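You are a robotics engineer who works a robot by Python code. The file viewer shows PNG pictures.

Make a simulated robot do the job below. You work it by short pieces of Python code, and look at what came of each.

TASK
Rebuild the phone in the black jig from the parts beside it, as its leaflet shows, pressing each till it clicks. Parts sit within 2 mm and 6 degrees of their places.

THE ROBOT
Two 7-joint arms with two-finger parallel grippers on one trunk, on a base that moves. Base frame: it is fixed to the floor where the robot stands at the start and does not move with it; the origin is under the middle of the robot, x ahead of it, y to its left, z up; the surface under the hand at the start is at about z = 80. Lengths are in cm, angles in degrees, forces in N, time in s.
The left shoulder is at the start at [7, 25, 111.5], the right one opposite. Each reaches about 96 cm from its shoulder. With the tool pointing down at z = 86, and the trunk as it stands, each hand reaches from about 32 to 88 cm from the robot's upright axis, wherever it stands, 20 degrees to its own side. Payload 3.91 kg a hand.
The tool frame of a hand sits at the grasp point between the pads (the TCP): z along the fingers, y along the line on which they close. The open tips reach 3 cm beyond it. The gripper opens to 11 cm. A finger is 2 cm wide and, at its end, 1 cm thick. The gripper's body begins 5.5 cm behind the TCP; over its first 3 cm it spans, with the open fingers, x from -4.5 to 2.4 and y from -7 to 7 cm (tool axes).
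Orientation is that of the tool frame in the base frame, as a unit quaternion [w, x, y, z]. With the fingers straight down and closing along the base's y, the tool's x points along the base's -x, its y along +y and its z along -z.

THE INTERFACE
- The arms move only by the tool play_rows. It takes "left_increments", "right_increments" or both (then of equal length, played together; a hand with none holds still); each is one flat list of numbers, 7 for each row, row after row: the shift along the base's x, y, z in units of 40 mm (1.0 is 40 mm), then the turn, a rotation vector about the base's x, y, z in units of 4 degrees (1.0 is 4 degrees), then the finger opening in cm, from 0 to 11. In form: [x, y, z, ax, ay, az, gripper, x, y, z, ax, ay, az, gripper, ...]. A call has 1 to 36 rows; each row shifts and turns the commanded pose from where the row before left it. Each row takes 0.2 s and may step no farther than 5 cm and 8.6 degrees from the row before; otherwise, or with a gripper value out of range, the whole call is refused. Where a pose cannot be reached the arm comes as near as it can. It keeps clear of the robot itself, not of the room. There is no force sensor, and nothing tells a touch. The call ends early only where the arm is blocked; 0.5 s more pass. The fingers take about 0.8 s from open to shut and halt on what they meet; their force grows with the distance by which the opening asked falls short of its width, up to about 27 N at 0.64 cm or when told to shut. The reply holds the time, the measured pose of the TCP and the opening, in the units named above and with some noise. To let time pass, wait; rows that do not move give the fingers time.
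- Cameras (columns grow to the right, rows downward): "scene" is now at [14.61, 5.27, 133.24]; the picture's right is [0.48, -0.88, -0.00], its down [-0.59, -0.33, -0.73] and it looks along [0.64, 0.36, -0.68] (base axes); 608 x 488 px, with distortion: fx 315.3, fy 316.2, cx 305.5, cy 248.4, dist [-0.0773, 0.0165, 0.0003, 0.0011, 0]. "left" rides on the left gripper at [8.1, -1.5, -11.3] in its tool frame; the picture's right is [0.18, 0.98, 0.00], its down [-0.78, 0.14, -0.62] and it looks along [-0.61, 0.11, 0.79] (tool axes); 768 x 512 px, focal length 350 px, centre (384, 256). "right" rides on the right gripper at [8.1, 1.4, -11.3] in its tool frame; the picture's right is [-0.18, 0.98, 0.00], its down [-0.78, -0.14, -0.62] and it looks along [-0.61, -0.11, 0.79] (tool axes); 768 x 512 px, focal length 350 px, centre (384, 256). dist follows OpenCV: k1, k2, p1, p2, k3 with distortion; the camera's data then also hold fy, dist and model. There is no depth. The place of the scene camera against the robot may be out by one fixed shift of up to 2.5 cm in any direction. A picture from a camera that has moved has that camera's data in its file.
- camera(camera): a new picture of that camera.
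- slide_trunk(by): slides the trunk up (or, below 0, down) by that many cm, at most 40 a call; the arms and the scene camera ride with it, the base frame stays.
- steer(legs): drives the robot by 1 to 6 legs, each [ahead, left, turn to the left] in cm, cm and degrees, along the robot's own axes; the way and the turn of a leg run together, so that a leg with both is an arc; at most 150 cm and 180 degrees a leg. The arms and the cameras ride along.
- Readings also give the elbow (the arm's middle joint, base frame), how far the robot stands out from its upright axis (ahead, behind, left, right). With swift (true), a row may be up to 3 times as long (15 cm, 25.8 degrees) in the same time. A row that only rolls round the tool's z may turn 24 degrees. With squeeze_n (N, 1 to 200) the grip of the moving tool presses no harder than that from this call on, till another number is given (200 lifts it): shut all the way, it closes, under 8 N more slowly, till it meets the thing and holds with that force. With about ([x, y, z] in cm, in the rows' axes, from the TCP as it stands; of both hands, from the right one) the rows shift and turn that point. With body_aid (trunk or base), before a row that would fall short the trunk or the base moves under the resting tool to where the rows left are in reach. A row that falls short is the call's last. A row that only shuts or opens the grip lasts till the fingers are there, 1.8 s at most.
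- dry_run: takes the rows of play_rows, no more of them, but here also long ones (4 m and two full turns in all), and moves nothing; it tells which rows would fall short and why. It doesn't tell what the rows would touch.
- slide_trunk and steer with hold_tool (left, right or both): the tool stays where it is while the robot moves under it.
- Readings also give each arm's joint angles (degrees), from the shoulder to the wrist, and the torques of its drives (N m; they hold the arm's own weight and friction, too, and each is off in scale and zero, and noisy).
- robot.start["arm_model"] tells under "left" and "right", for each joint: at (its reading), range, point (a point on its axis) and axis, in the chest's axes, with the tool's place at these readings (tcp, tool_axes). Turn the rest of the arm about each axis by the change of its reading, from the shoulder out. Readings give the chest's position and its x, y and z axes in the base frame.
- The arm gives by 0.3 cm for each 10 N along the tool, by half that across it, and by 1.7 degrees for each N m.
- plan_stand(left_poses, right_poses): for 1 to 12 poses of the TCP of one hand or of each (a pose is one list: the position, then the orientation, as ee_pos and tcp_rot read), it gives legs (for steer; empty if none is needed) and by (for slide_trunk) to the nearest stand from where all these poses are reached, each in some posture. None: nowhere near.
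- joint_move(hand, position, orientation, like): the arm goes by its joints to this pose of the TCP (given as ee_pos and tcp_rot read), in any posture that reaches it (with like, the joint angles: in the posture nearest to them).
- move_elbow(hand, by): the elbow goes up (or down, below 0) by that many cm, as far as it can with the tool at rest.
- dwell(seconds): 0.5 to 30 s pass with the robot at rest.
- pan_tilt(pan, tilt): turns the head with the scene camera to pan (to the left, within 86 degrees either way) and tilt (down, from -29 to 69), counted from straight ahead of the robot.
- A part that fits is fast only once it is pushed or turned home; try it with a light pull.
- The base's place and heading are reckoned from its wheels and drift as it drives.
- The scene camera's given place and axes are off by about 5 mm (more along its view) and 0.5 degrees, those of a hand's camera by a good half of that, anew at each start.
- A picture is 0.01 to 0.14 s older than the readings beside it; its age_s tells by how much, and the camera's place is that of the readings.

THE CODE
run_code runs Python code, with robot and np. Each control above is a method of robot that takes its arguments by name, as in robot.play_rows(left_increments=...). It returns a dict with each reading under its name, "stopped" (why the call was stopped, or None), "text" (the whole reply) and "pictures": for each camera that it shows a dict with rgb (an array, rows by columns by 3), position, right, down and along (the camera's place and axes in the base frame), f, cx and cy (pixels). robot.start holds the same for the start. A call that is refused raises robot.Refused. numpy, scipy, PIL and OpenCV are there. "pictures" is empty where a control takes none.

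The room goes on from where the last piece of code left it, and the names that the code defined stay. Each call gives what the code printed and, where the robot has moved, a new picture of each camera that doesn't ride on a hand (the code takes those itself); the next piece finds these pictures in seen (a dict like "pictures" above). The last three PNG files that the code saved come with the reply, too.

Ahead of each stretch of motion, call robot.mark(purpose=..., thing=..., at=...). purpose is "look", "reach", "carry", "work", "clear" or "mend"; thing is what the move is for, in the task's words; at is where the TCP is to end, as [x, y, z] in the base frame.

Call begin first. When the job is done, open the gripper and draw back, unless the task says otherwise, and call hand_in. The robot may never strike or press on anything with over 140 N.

Request:
begin()

```text
The code runs in /workdir/runs/start0.
time: 0.0
left_ee_pos: [41.07, 37.21, 111.3]
left_tcp_rot: [-0.001, 0.0, 1.0, -0.001]
left_width: 10.98
left_joint angles: [97.9, 73.4, -65.4, 122.7, 110.7, -115.2, 54.5]
left_joint torques: [13.06, -2.67, 7.94, -2.41, -0.19, -0.24, 0.02]
left_elbow: [20.08, 62.61, 114.34]
right_ee_pos: [57.52, 5.92, 110.28]
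right_tcp_rot: [-0.001, 0.0, 1.0, -0.001]
right_width: 10.99
right_joint angles: [96.5, 6.2, -71.4, 80.4, -86.7, 110.0, -104.1]
right_joint torques: [23.02, 0.26, 9.41, -0.99, -0.1, -0.12, 0.09]
right_elbow: [46.63, -27.44, 116.75]
trunk travel left (down, up): [-55.0, 39.0]
robot x, y, heading: [0.55, 0.11, 0.0]
stands out: [62.3, 29.0, 70.9, 34.8]
chest position: [0.41, 0.26, 111.48]
chest axes: [[1.0, 0.0, -0.0036], [0.0, 1.0, -0.0017], [0.0036, 0.0017, 1.0]]
head pan, tilt: [28.9, 42.5]
at 0 s; pictures: scene
```

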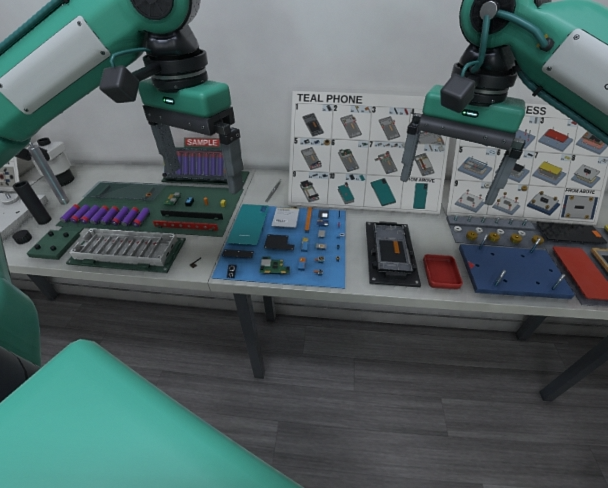

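```python
from PIL import Image
import cv2
print(robot.start.keys())
print(robot.start['arm_model'])
for c in ['scene','left','right']:
    r=robot.camera(camera=c)
    p=r['pictures'][c]
    print(c,{k:v for k,v in p.items() if k!='rgb'})
    im=Image.fromarray(p['rgb'])
    if c=='scene': im=im.resize((1824,1464),Image.LANCZOS)
    im.save(f'{c}.png')
print(r['text'])
```

```text
dict_keys(['stopped', 'text', 'time', 'left_ee_pos', 'left_tcp_rot', 'left_width', 'left_joint angles', 'left_joint torques', 'left_elbow', 'right_ee_pos', 'right_tcp_rot', 'right_width', 'right_joint angles', 'right_joint torques', 'right_elbow', 'trunk travel left (down, up)', 'robot x, y, heading', 'stands out', 'chest position', 'chest axes', 'head pan, tilt', 'pictures', 'arm_model'])
{'left': {'at': [97.93, 73.45, -65.35, 122.74, 110.66, -115.24, 54.47], 'range': [[-66.0, 170.0], [-23.0, 147.0], [-147.0, 147.0], [2.0, 144.0], [-164.0, 164.0], [-115.0, 115.0], [-172.0, 172.0]], 'point': [[6.59, 17.25, 0.09], [6.59, 24.81, 0.1], [9.98, 36.31, 0.6], [19.48, 62.63, 2.85], [27.02, 55.23, 8.57], [40.19, 36.69, 19.33], [40.22, 36.7, 13.83]], 'axis': [[0.0, -1.0, -0.0017], [-0.1415, -0.0017, 0.9899], [-0.2821, -0.9585, -0.042], [0.5243, -0.1174, -0.8434], [-0.5233, 0.737, -0.4278], [-0.8136, -0.5814, -0.0065], [-0.0061, -0.0025, 1.0]], 'slides': [False, False, False, False, False, False, False], 'tcp': [40.3, 36.74, 0.33], 'tool_axes': [[-1.0, -0.0004, -0.0061], [-0.0004, 1.0, 0.0025], [0.0061, 0.0025, -1.0]]}, 'right': {'at': [96.53, 6.18, -71.37, 80.4, -86.69, 110.0, -104.14], 'range': [[-66.0, 170.0], [-23.0, 147.0], [-147.0, 147.0], [2.0, 144.0], [-164.0, 164.0], [-115.0, 115.0], [-172.0, 172.0]], 'point': [[6.59, -17.63, 0.03], [6.59, -25.19, 0.01], [18.44, -26.49, 1.41], [46.21, -27.63, 5.33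], [50.83, -17.37, 9.54], [56.56, 5.53, 18.24], [56.59, 5.54, 12.74]], 'axis': [[0.0, -1.0, -0.0017], [0.1173, 0.0017, -0.9931], [0.9873, -0.1079, 0.1164], [-0.1453, -0.3192, 0.9365], [0.2276, 0.9104, 0.3456], [-0.9696, 0.2445, -0.0055], [0.0063, 0.0023, -1.0]], 'slides': [False, False, False, False, False, False, False], 'tcp': [56.68, 5.58, -0.76], 'tool_axes': [[-1.0, 0.0001, -0.0063], [0.0001, 1.0, 0.0023], [0.0063, 0.0023, -1.0]]}}
scene {'position': array([ 14.61,   5.27, 133.24]), 'right': array([ 4.834e-01, -8.754e-01, -3.000e-04]), 'down': array([-0.5943, -0.3279, -0.7344]), 'along': array([ 0.6428,  0.3551, -0.6787]), 'f': 315.3, 'cx': 305.5, 'cy': 248.4, 'fy': 316.2, 'dist': array([-0.0773,  0.0165,  0.0003,  0.0011,  0.    ]), 'model': 'radial', 'age_s': 0.045}
left {'position': array([ 33.08,  35.73, 122.75]), 'right': array([-1.786e-01,  9.839e-01, -4.000e-04]), 'down': array([0.776 , 0.1412, 0.6148]), 'along': array([ 0.6049,  0.1096, -0.7887]), 'f': 349.8, 'cx': 384.0, 'cy': 256.0, 'age_s': 0.037}
right {'position': array([ 49.38,   7.43, 121.51]), 'right': array([ 0.1808,  0.9836, -0.0014]), 'down': array([ 0.7762, -0.1418,  0.6144]), 'along': array([ 0.604 , -0.1121, -0.789 ]), 'f': 349.8, 'cx': 384.0, 'cy': 256.0, 'age_s': 0.04}
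taken
at 0 s; pictures: scene.png, left.png, right.png
```

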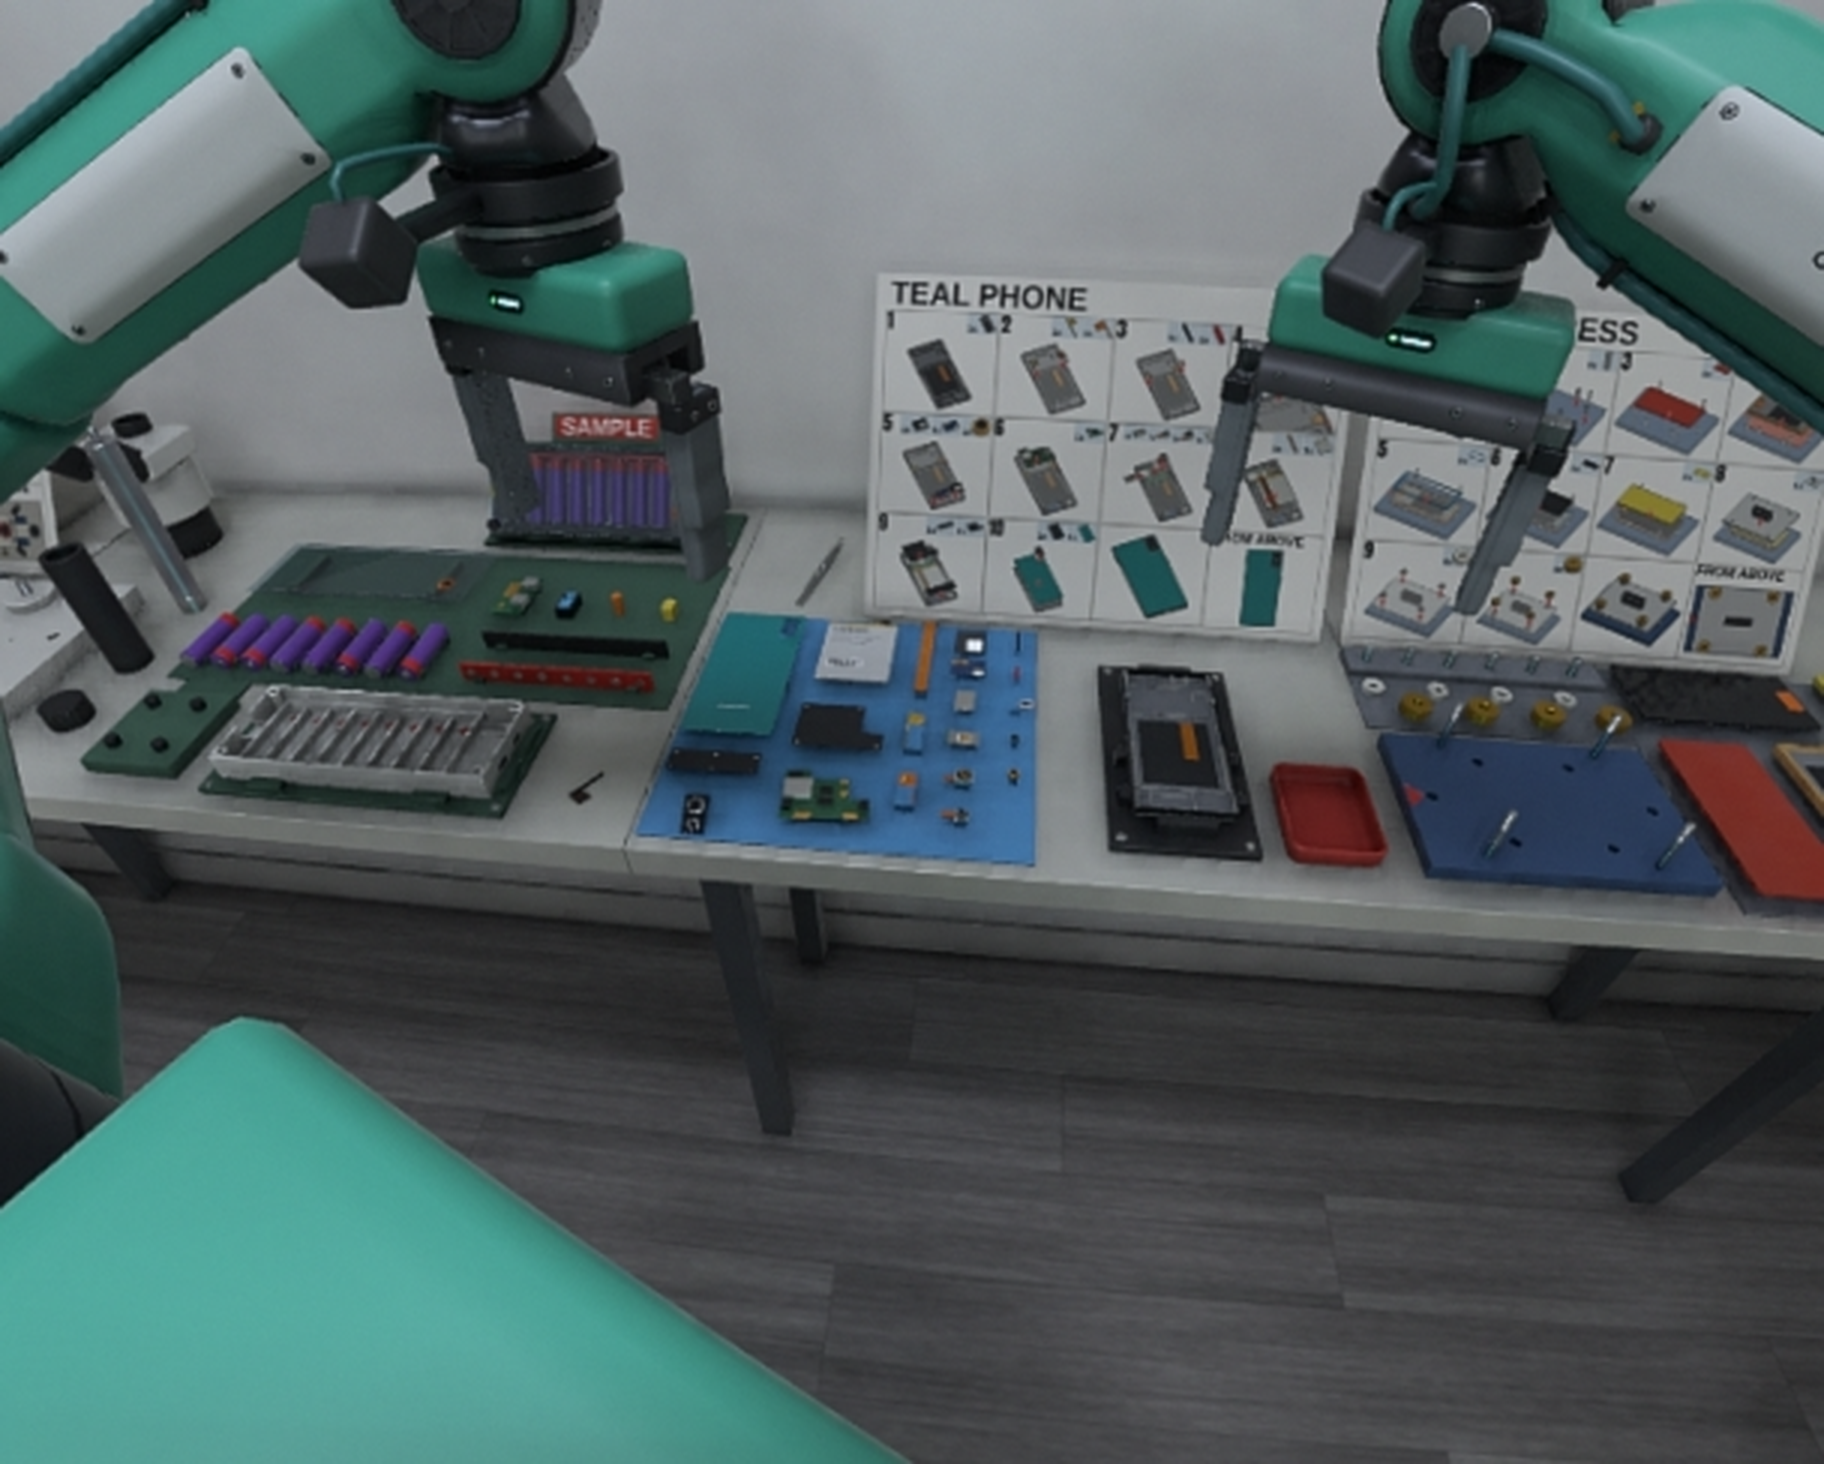

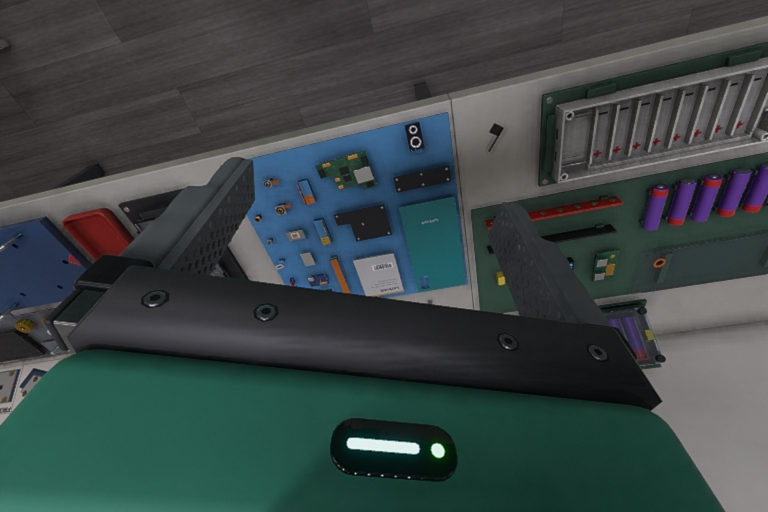

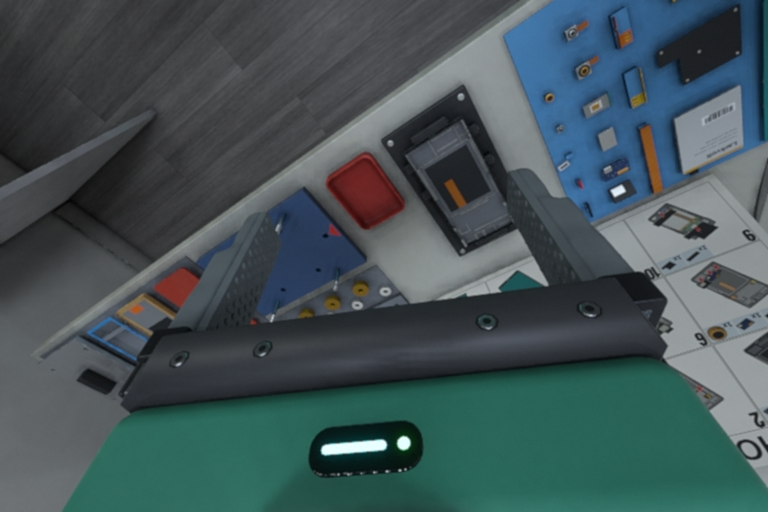

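```python
from scipy.spatial.transform import Rotation as Rot
import pickle, os, time
def grab(c,n=1):
    acc=None; ps=[]
    for i in range(n):
        r=robot.camera(camera=c); p=r['pictures'][c]; ps.append(p)
        acc=p['rgb'].astype(np.float32) if acc is None else acc+p['rgb']
    q=dict(ps[-1]); q['rgb']=(acc/n)
    for k in ['position','right','down','along']:
        q[k]=np.mean([p[k] for p in ps],0)
    q['r']={k:v for k,v in r.items() if k not in('pictures','text')}
    q['cam']=c
    return q
def Rc(p):
    M=np.array([p['right'],p['down'],p['along']],float)
    U,S,Vt=np.linalg.svd(M); return U@Vt
def proj(p,P):
    P=np.asarray(P,float); X=(P-p['position'])@Rc(p).T
    x=X[...,0]/X[...,2]; y=X[...,1]/X[...,2]
    if 'dist' in p:
        k1,k2,p1,p2,k3=p['dist']; r2=x*x+y*y; g=1+k1*r2+k2*r2*r2+k3*r2**3
        x,y=x*g+2*p1*x*y+p2*(r2+2*x*x), y*g+p1*(r2+2*y*y)+2*p2*x*y
    return np.stack([p['f']*x+p['cx'],p.get('fy',p['f'])*y+p['cy']],-1)
def ray(p,uv):
    uv=np.asarray(uv,float).reshape(-1,2)
    if 'dist' in p:
        K=np.array([[p['f'],0,p['cx']],[0,p['fy'],p['cy']],[0,0,1]])
        xy=cv2.undistortPoints(uv.reshape(-1,1,2),K,p['dist']).reshape(-1,2)
    else: xy=(uv-[p['cx'],p['cy']])/p['f']
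    d=np.c_[xy,np.ones(len(xy))]@Rc(p); return d/np.linalg.norm(d,axis=1,keepdims=True)
def onz(p,uv,z):
    d=ray(p,uv); t=(z-p['position'][2])/d[:,2]; return p['position']+d*t[:,None]
def tri(obs):
    A=np.zeros((3,3));b=np.zeros(3)
    for p,uv in obs:
        d=ray(p,uv)[0];M=np.eye(3)-np.outer(d,d);A+=M;b+=M@p['position']
    X=np.linalg.solve(A,b)
    return X,[np.round(proj(p,X)-np.array(uv),1) for p,uv in obs]
def save(name,a,scale=1,gamma=1.0):
    a=np.clip(a,0,255).astype(np.float32)
    if gamma!=1: a=255*(a/255)**gamma
    if scale!=1: a=cv2.resize(a,None,fx=scale,fy=scale,interpolation=cv2.INTER_CUBIC)
    Image.fromarray(np.clip(a,0,255).astype(np.uint8)).save(name)
S0=grab('scene',8);L0=grab('left',8);R0=grab('right',8)
print(S0['r']['time'])
# mat corners & jig corners
for nm,uv in dict(matFL=(637/3,835/3),matFR=(1033/3,865/3),matBR=(1038/3,631/3),matBL=(724/3,612/3),jFL=(1110/3,852/3),jFR=(1262/3,857/3),jBL=(1099/3,667/3),leafBL=(863/3,612/3),leafBR=(1322/3,641/3)).items():
    print(nm,onz(S0,uv,80).round(1))
print(onz(L0,[(448,111),(467,284)],80).round(1), onz(R0,[(503,35),(464,86),(381,139),(461,255)],80).round(1))
print(tri([(S0,(1033/3-.5,865/3-.5)),(R0,(503,35))]), tri([(S0,(637/3-.5,835/3-.5)),(L0,(448,111))]))
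save('a.png',S0['rgb'][85:220,280:450],8)
save('b.png',S0['rgb'][195:300,205:430],7)
save('c.png',R0['rgb'][0:270,370:768],4)
```

```text
Traceback (most recent call last):
  File "code2", line 46, in <module>
    print(S0['r']['time'])
          ~~~~~~~^^^^^^^^
KeyError: 'time'
at 0 s; pictures: none, as the robot has not moved
```

```python
print(S0['r'], L0['r'])
for nm,uv in dict(matFL=(637/3,835/3),matFR=(1033/3,865/3),matBR=(1038/3,631/3),matBL=(724/3,612/3),jFL=(1110/3,852/3),jFR=(1262/3,857/3),jBL=(1099/3,667/3),leafBL=(863/3,612/3),leafBR=(1322/3,641/3)).items():
    print(nm,onz(S0,uv,80).round(1))
print(onz(L0,[(448,111),(467,284)],80).round(1), onz(R0,[(503,35),(464,86),(381,139),(461,255)],80).round(1))
print(tri([(S0,(1033/3-.5,865/3-.5)),(R0,(503,35))]), tri([(S0,(637/3-.5,835/3-.5)),(L0,(448,111))]))
save('a.png',S0['rgb'][85:220,280:450],8)
save('b.png',S0['rgb'][195:300,205:430],7)
save('c.png',R0['rgb'][0:270,370:768],4)
```

```text
{'stopped': None, 'taken': ''} {'stopped': None, 'taken': ''}
matFL [[46.  46.8 80. ]]
matFR [[57.9 19.5 80. ]]
matBR [[84.7 30.7 80. ]]
matBL [[72.7 59.  80. ]]
jFL [[61.8 14.9 80. ]]
jFR [[66.7  4.8 80. ]]
jBL [[82.3 23.6 80. ]]
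leafBL [[79.3 47.  80. ]]
leafBR [[96.6  6.3 80. ]]
[[43.3 45.2 80. ]
 [69.2 56.2 80. ]] [[55.6 18.4 80. ]
 [59.6 14.4 80. ]
 [63.7  4.4 80. ]
 [83.  12.9 80. ]]
(array([55.06306974, 18.10622032, 83.42005266]), [array([2.4, 1.4]), array([ 6.5, -1.1])]) (array([42.86031726, 43.86288971, 84.46017666]), [array([-3.1,  1.4]), array([-4.7,  5.1])])
at 0 s; pictures: a.png, b.png, c.png
```

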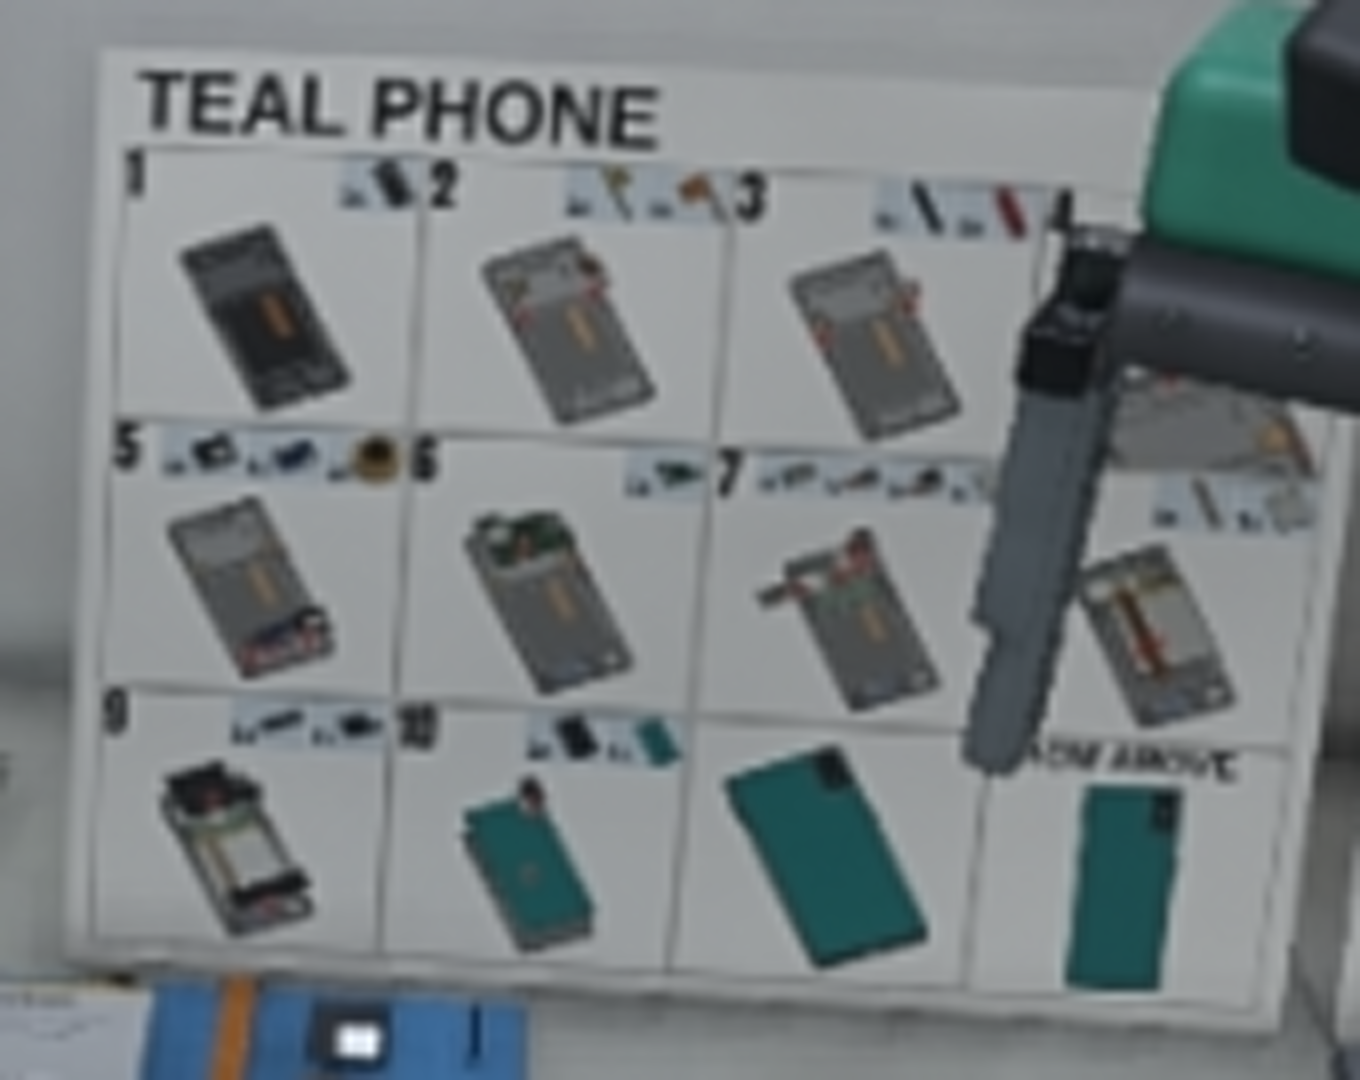

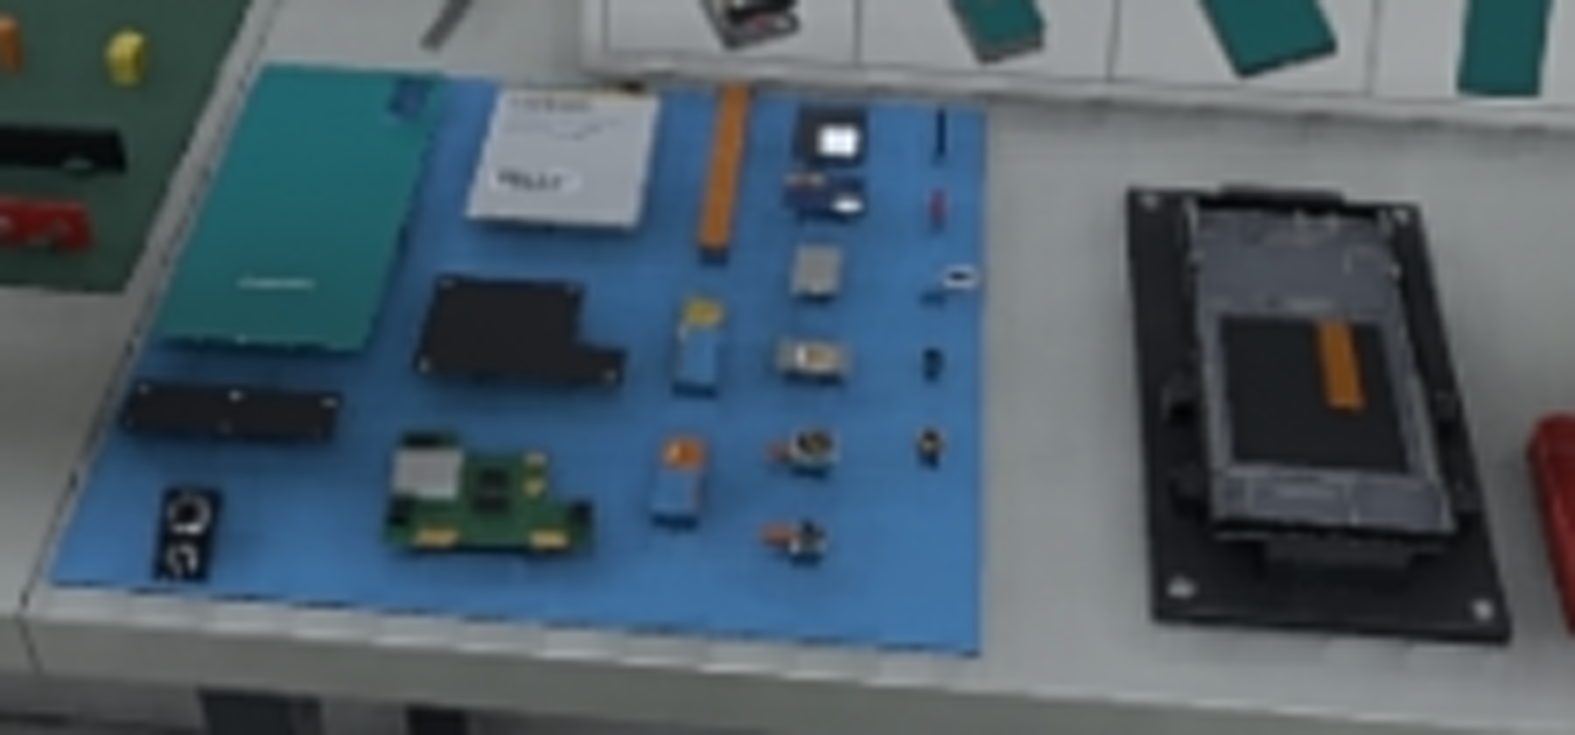

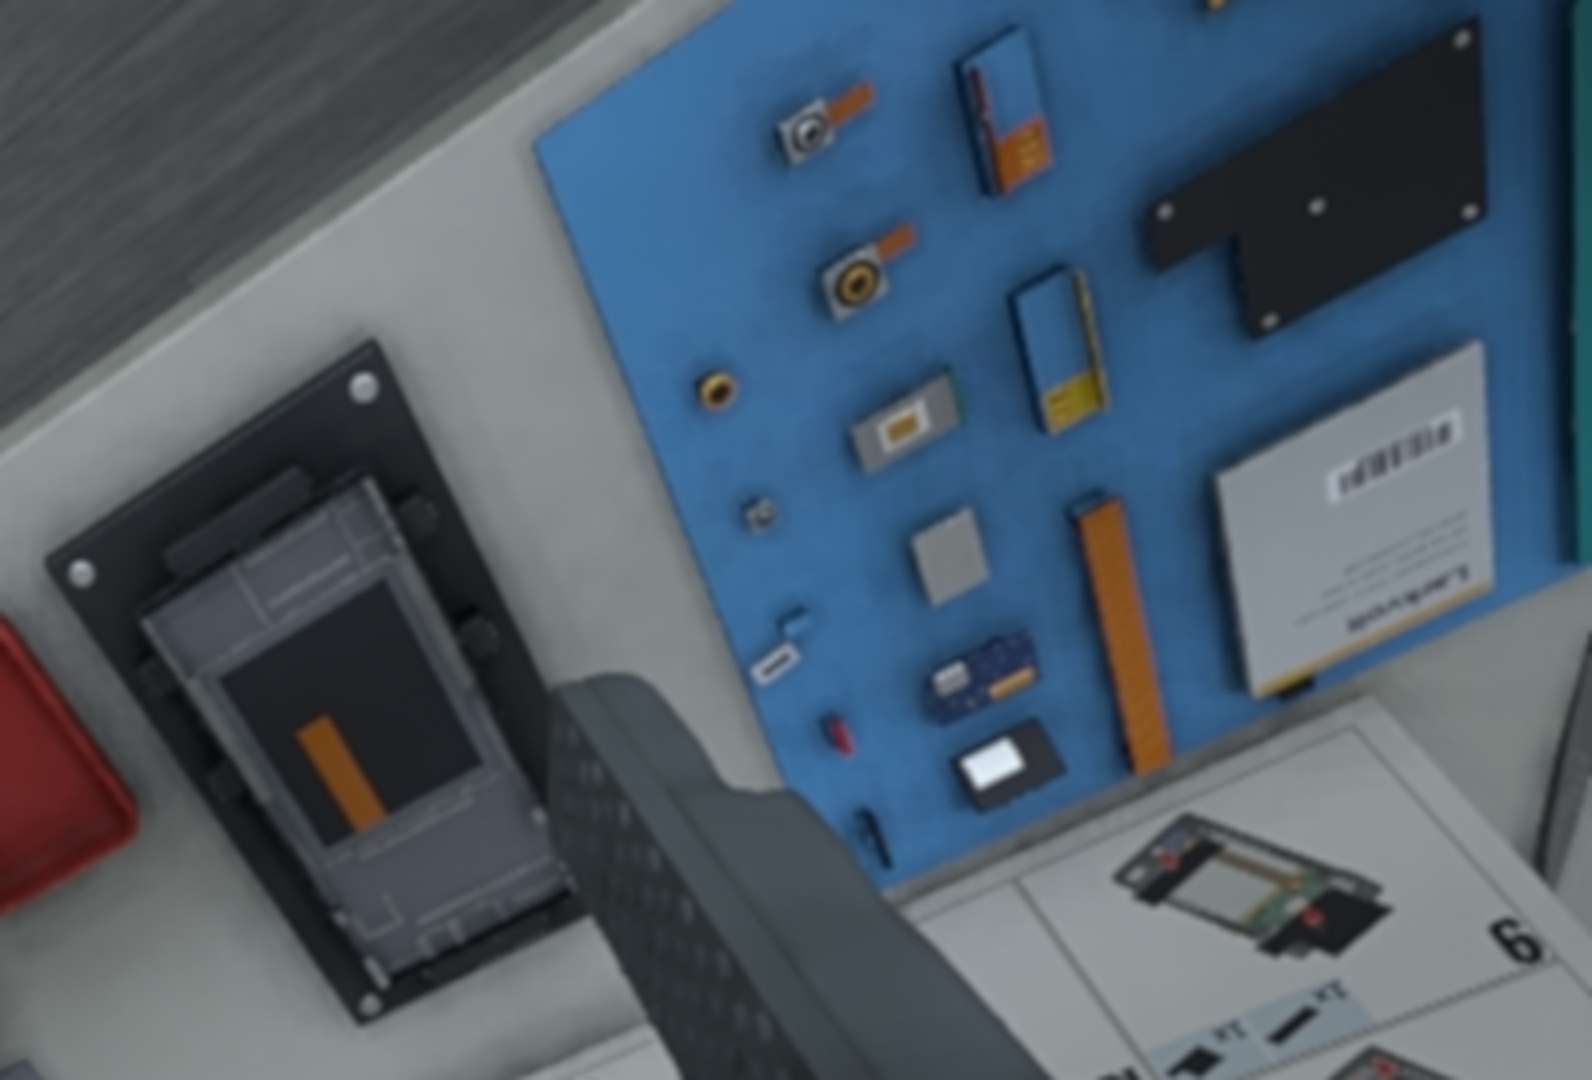

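```python
save('a.png',L0['rgb'][100:310,230:490],6)
save('b.png',R0['rgb'][0:512,560:768],3)
```

```text
at 0 s; pictures: a.png, b.png
```

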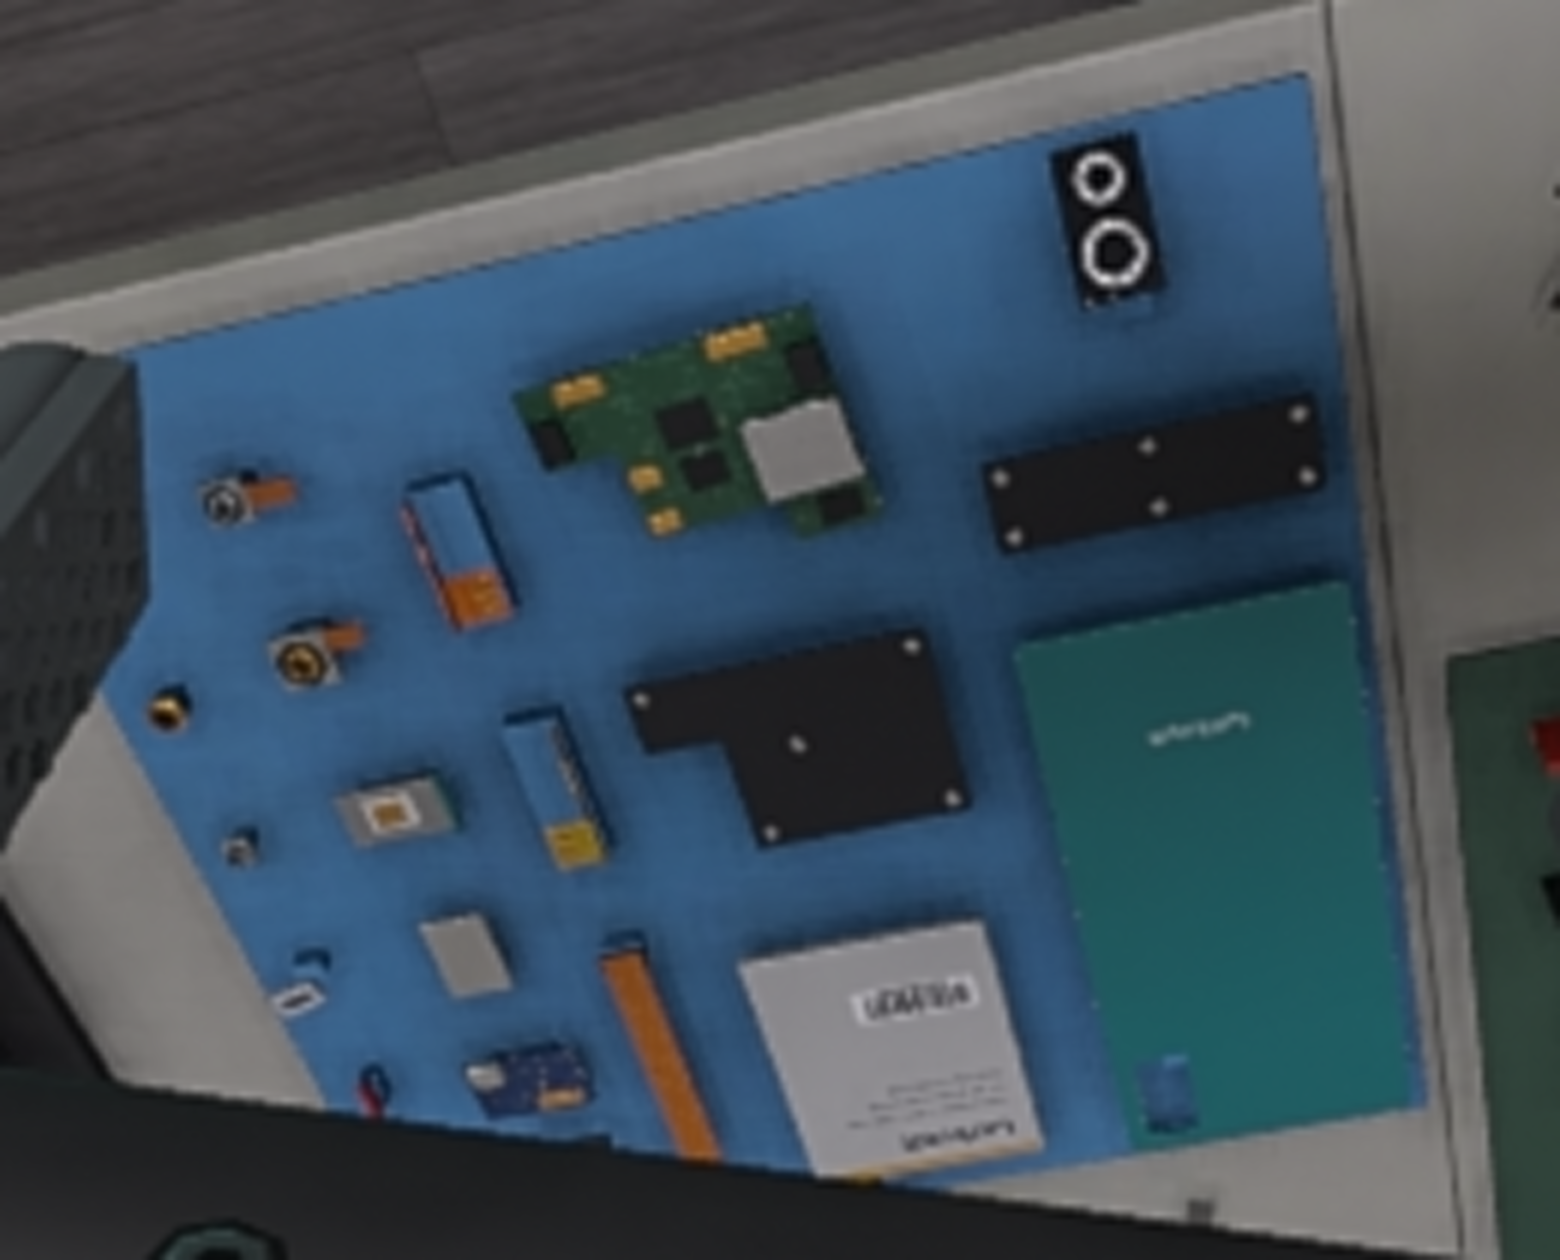

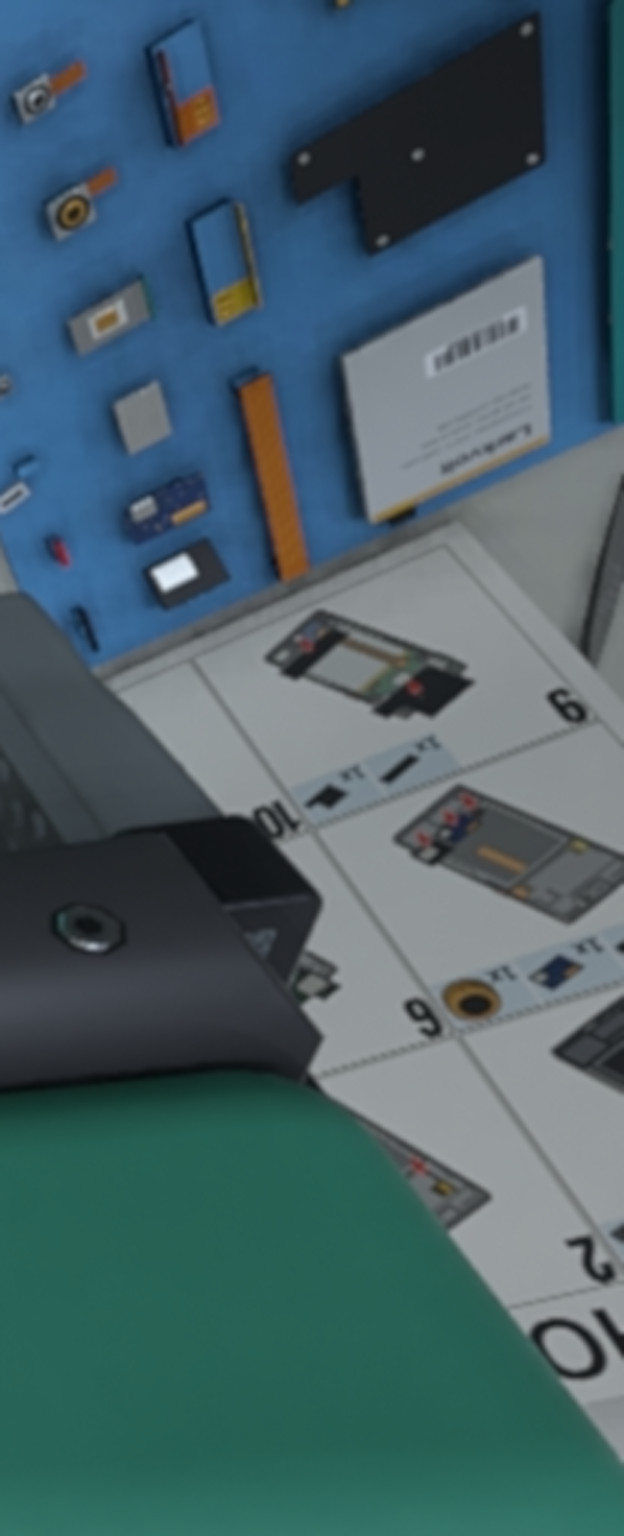

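```python
def cr(x,y,x0,y0,s): return ((x+.5)/s-.5+x0,(y+.5)/s-.5+y0)
Lf=lambda x,y:cr(x,y,230,100,6); Rf=lambda x,y:cr(x,y,370,0,4); Sf=lambda x,y:cr(x,y,205,195,7)
F=dict(vib=((168,711),(716,390),(930,440)),cam1=((300,664),(856,286),(812,442)),cam2=((226,503),(810,133),(805,533)),s1=((641,699),(1165,211),(611,374)),s2=((912,646),(1463,38),(424,364)),s3=((953,798),(1470,211),(446,286)),s4=((771,833),(1270,321),(571,289)),ear=((298,999),(776,664),(958,276)),batt=((985,920),(1480,342),(467,215)))
XX=[];SS=[]
for k,(a,b,c) in F.items():
    X,e=tri([(L0,Lf(*a)),(R0,Rf(*b))]); print(k,X.round(2),e,(proj(S0,X)-Sf(*c)).round(1)); XX.append(X);SS.append(Sf(*c))
from scipy.optimize import least_squares
def f(d):
    q=dict(S0);q['position']=S0['position']+d; return (proj(q,np.array(XX))-np.array(SS)).ravel()
s=least_squares(f,np.zeros(3));print(s.x,np.abs(s.fun).max())
S0c=dict(S0);S0c['position']=S0['position']+s.x
Af=lambda x,y:cr(x,y,280,85,8); Bf=lambda x,y:cr(x,y,560,0,3)
for k,a,b in [('BLcorner',(65,965),(458,522)),('x56',(408,425),(457,1035)),('x910',(397,698),(314,828)),('vib',(376,458),(471,1000)),('x12',(425,158),(620,1283))]:
    print(k,tri([(S0c,Af(*a)),(R0,Bf(*b))]))
print(tri([(S0c,(1033/3-.5,865/3-.5)),(R0,(503,35))]), tri([(S0c,(637/3-.5,835/3-.5)),(L0,(448,111))]))
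```

```text
vib [61.93 23.04 80.98] [array([0.6, 1.6]), array([-1.1, -1.9])] [ 0.1 10.4]
cam1 [59.86 26.16 81.36] [array([0.6, 1.7]), array([-1.2, -2.1])] [0.7 9.9]
cam2 [56.18 24.57 81.21] [array([0.8, 2. ]), array([-1.3, -2.5])] [ 0.6 10.6]
s1 [59.67 33.83 80.83] [array([0.4, 1.3]), array([-1. , -1.6])] [ 0.1 10.3]
s2 [57.16 39.79 80.76] [array([0.3, 1.1]), array([-0.8, -1.4])] [0.  9.9]
s3 [61.12 41.5  80.75] [array([0.3, 1. ]), array([-0.8, -1.3])] [0.2 9.1]
s4 [62.9  37.31 80.83] [array([0.3, 1.2]), array([-0.9, -1.4])] [0.4 9.6]
ear [70.62 25.86 80.52] [array([0.3, 1.2]), array([-0.9, -1.4])] [0.2 9.1]
batt [64.47 42.94 80.91] [array([0.2, 0.8]), array([-0.7, -1. ])] [-0.3  9.2]
[-1.50476617 -0.89936353 -1.56094244] 0.434554566462225
BLcorner (array([75.54119149, 44.74063079, 79.99228969]), [array([-0.3, -0.4]), array([-1.4, -0.4])])
x56 (array([87.32811527, 37.72415379, 96.74751145]), [array([0.1, 0.2]), array([0.5, 0.4])])
x910 (array([83.0310533 , 35.74279211, 89.33428273]), [array([-0.2, -0.3]), array([-1. , -0.4])])
vib (array([86.51250844, 38.48848627, 95.80895038]), [array([-0., -0.]), array([-0.1, -0.1])])
x12 (array([ 92.28385409,  39.8643605 , 103.75573098]), [array([0. , 0.1]), array([0.2, 0.2])])
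(array([55.63077912, 18.50212467, 79.46955442]), [array([-0.3, -0.2]), array([-0.7,  0.1])]) (array([43.55433951, 45.11191934, 79.88863225]), [array([-0.9,  0.4]), array([-1.3,  1.4])])
at 0 s; pictures: none, as the robot has not moved
```

```python
TH=np.radians(23.5)
def Rz(a): 
    a=np.radians(a); return np.array([[np.cos(a),-np.sin(a),0],[np.sin(a),np.cos(a),0],[0,0,1]])
def Ry(a): return Rot.from_euler('y',a,degrees=True).as_matrix()
def Rx(a): return Rot.from_euler('x',a,degrees=True).as_matrix()
B=Rz(23.5)   # bench -> base
D=B@np.array([17,-12,0])
v=Rz(-11.75)@(D-np.array([.55,.11,0]))/0.993
print(D,v)
robot.mark(purpose='reach',thing='the phone in the black jig and its parts',at=list(map(float,D+B@np.array([40.5,37.1,111.3]))))
r=robot.steer(legs=[[float(v[0]),float(v[1]),23.5]])
print(r['text'])
```

```text
[20.37501009 -4.22598672  0.        ] [18.65719884 -8.34071293  0.        ]
time: 1.8
left_ee_pos: [43.21, 46.13, 111.39]
left_tcp_rot: [0.0, -0.198, 0.98, -0.001]
left_width: 10.98
left_joint angles: [97.9, 73.6, -65.3, 122.8, 110.8, -115.2, 54.5]
left_joint torques: [12.37, -3.76, 7.52, -2.71, -0.29, -0.17, -0.02]
left_elbow: [13.7, 61.74, 114.26]
right_ee_pos: [70.52, 23.72, 110.31]
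right_tcp_rot: [0.001, -0.198, 0.98, -0.002]
right_width: 10.99
right_joint angles: [96.6, 6.1, -71.4, 80.5, -86.6, 110.1, -104.0]
right_joint torques: [22.48, 1.21, 8.84, -1.33, -0.15, -0.06, -0.05]
right_elbow: [73.87, -11.3, 116.73]
trunk travel left (down, up): [-55.0, 39.0]
robot x, y, heading: [20.16, -4.31, 22.8]
stands out: [62.0, 29.0, 71.0, 34.8]
chest position: [20.35, -3.82, 111.42]
chest axes: [[0.9211, 0.3893, -0.0023], [-0.3893, 0.9211, -0.0021], [0.0013, 0.0028, 1.0]]
head pan, tilt: [28.9, 42.5]
at 2 s; pictures: scene
```

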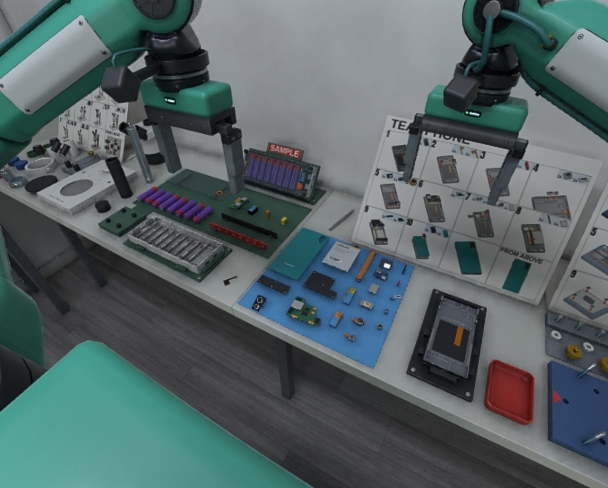

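```python
S1=grab('scene',8);L1=grab('left',8);R1=grab('right',8)
ps=[robot.camera(camera='left')['pictures']['left'] for i in range(6)]
for p in ps: print(p['position'],p['along'],p['right'],p['age_s'])
print(np.std([p['rgb'].astype(float) for p in ps],0).mean())
save('a.png',L1['rgb'][::-1,::-1],2,0.8);save('b.png',R1['rgb'][::-1,::-1],2,0.8)
```

```text
[ 36.42  41.56 122.78] [ 0.5165  0.3346 -0.7882] [-0.5482  0.8363 -0.0041] 0.053
[ 36.42  41.56 122.78] [ 0.5165  0.3346 -0.7882] [-0.5482  0.8363 -0.0041] 0.053
[ 36.42  41.56 122.78] [ 0.5165  0.3346 -0.7882] [-0.5482  0.8363 -0.0041] 0.053
[ 36.42  41.56 122.78] [ 0.5165  0.3346 -0.7882] [-0.5482  0.8363 -0.0041] 0.053
[ 36.42  41.56 122.78] [ 0.5165  0.3346 -0.7882] [-0.5482  0.8363 -0.0041] 0.053
[ 36.42  41.56 122.78] [ 0.5165  0.3346 -0.7882] [-0.5482  0.8363 -0.0041] 0.053
3.5902490960896407
at 2 s; pictures: a.png, b.png
```

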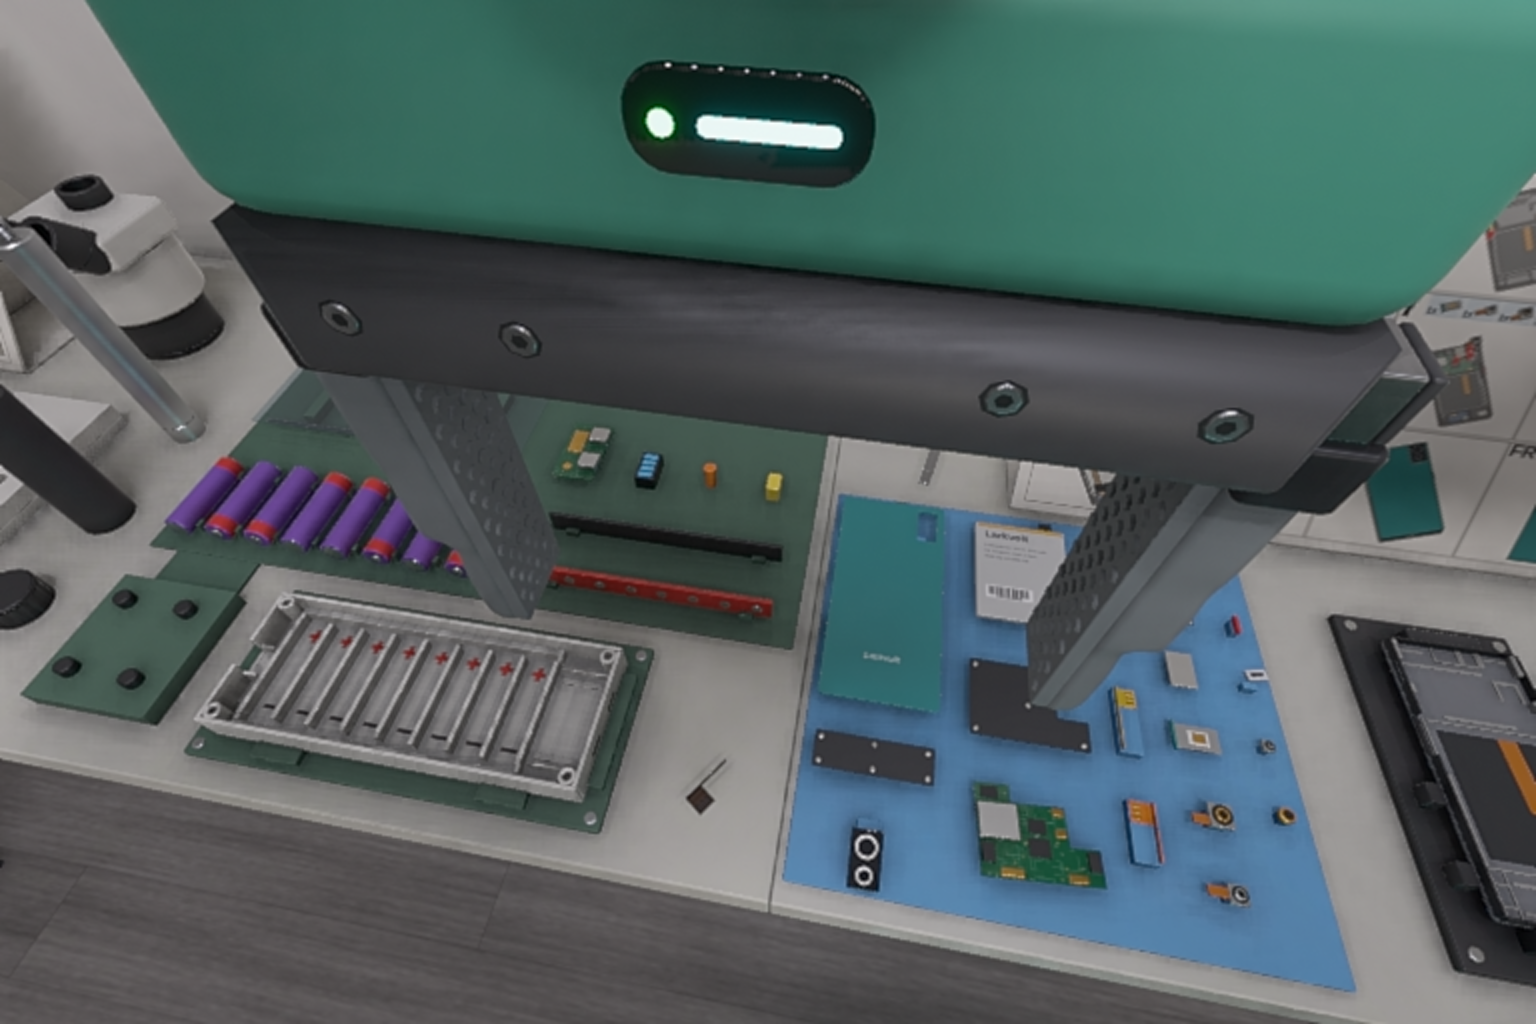

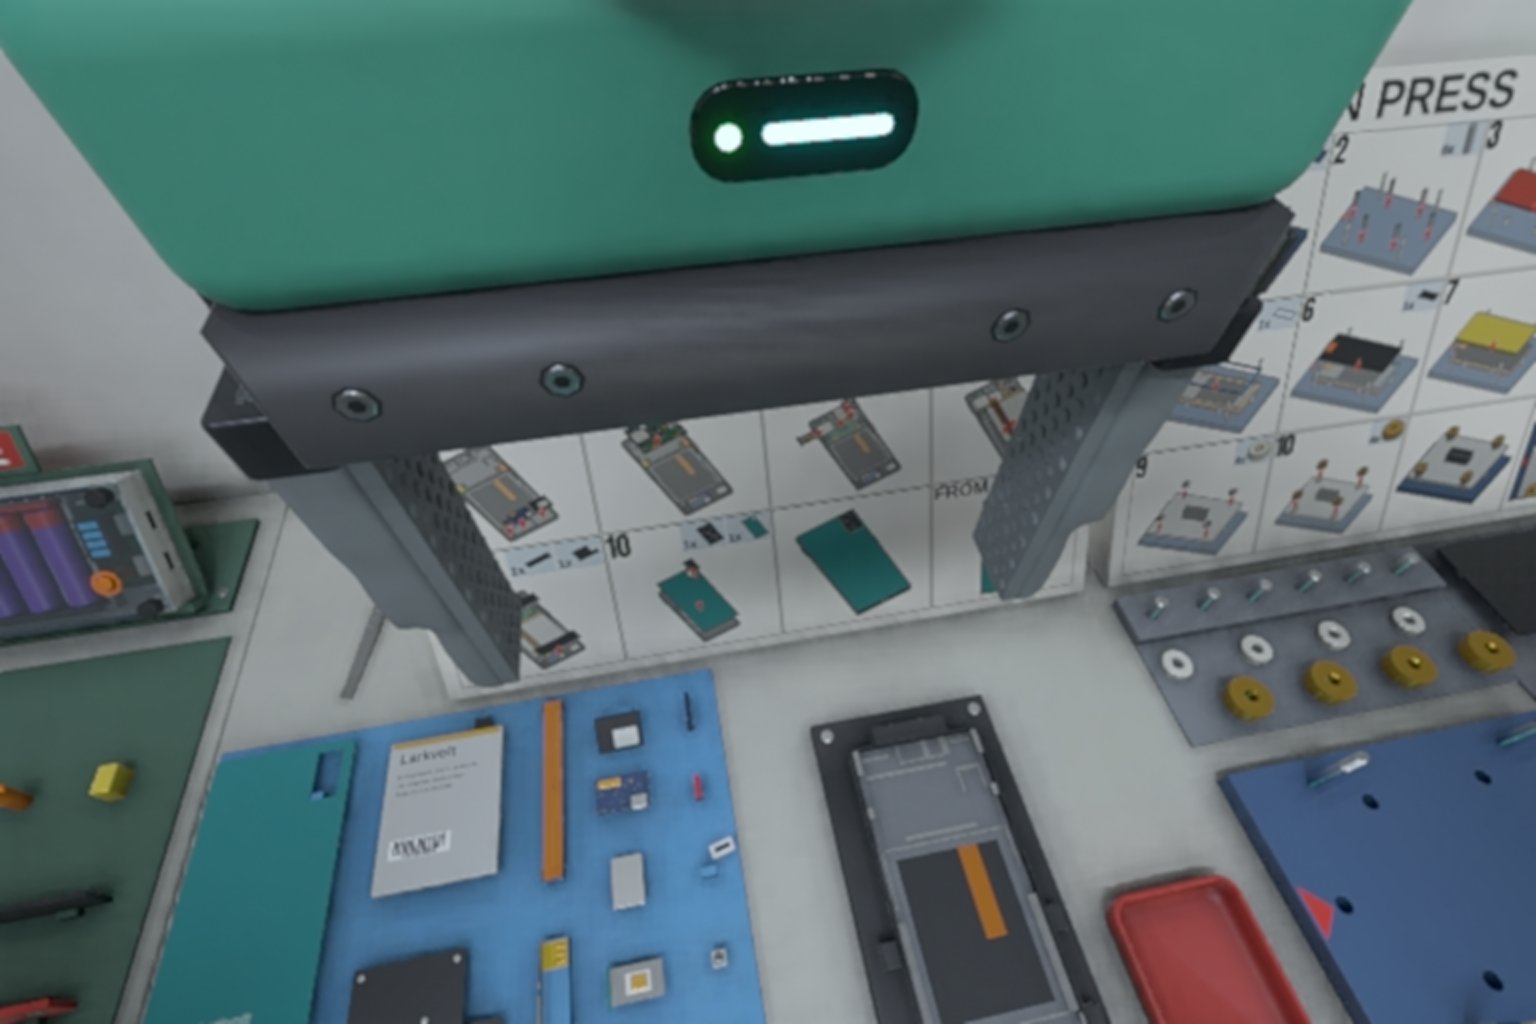

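```python
RD=np.diag([-1.,1,-1])
def q2R(q): return Rot.from_quat([q[1],q[2],q[3],q[0]]).as_matrix()
def R2q(R):
    q=Rot.from_matrix(R).as_quat(); return [q[3],q[0],q[1],q[2]]
def toB(P): return np.asarray(P)@B      # base->bench
def frB(P): return np.asarray(P)@B.T
last=r
cmd={h:(np.array(r[h+'_ee_pos']),q2R(r[h+'_tcp_rot']),11.0) for h in('left','right')}
U2=lambda x,y:(767-((x+.5)/2-.5),511-((y+.5)/2-.5))
for k,a,b in [('s3',(975,663),(361,975)),('fcam',(1267,746),(719,958)),('ear',(1255,675),(722,847)),('jBL',(1351,625),(827,736)),('jBR',(1499,647),(974,708)),('bump',(1419,452),(850,519)),('sim',(1198,738),(638,981))]:
    X,e=tri([(L1,U2(*a)),(R1,U2(*b))]);print(k,toB(X).round(2),e)
print(toB(onz(L1,[U2(783,879),U2(1355,991),U2(1476,955)],79.9)).round(2))
print(toB(onz(R1,[U2(449,700),U2(1085,592)],80)).round(2))
for h in cmd: print(h,toB(cmd[h][0]))
```

```text
s3 [72.53 13.64 80.98] [array([1.1, 3. ]), array([-2. , -3.8])]
fcam [69.92 -3.48 81.19] [array([2.3, 3.4]), array([-2.6, -4. ])]
ear [74.99 -4.36 80.6 ] [array([1.8, 3. ]), array([-2.2, -3.3])]
jBL [ 79.63 -11.32  81.14] [array([2., 3.]), array([-2.3, -3.1])]
jBR [ 79.66 -20.51  81.  ] [array([2.8, 3.2]), array([-2.8, -3. ])]
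bump [ 89.9  -14.75  87.99] [array([1.3, 2.9]), array([-1.9, -2.9])]
sim [69.73  0.48 81.17] [array([2. , 3.3]), array([-2.4, -4.1])]
[[ 57.76  23.83  79.9 ]
 [ 57.65  -5.58  79.9 ]
 [ 60.38 -12.35  79.9 ]]
[[ 87.05  11.27  80.  ]
 [ 86.93 -31.37  80.  ]]
left [ 58.02046036  25.07403396 111.39      ]
right [ 74.12940436  -6.36711938 110.31      ]
at 2 s; pictures: none, as the robot has not moved
```

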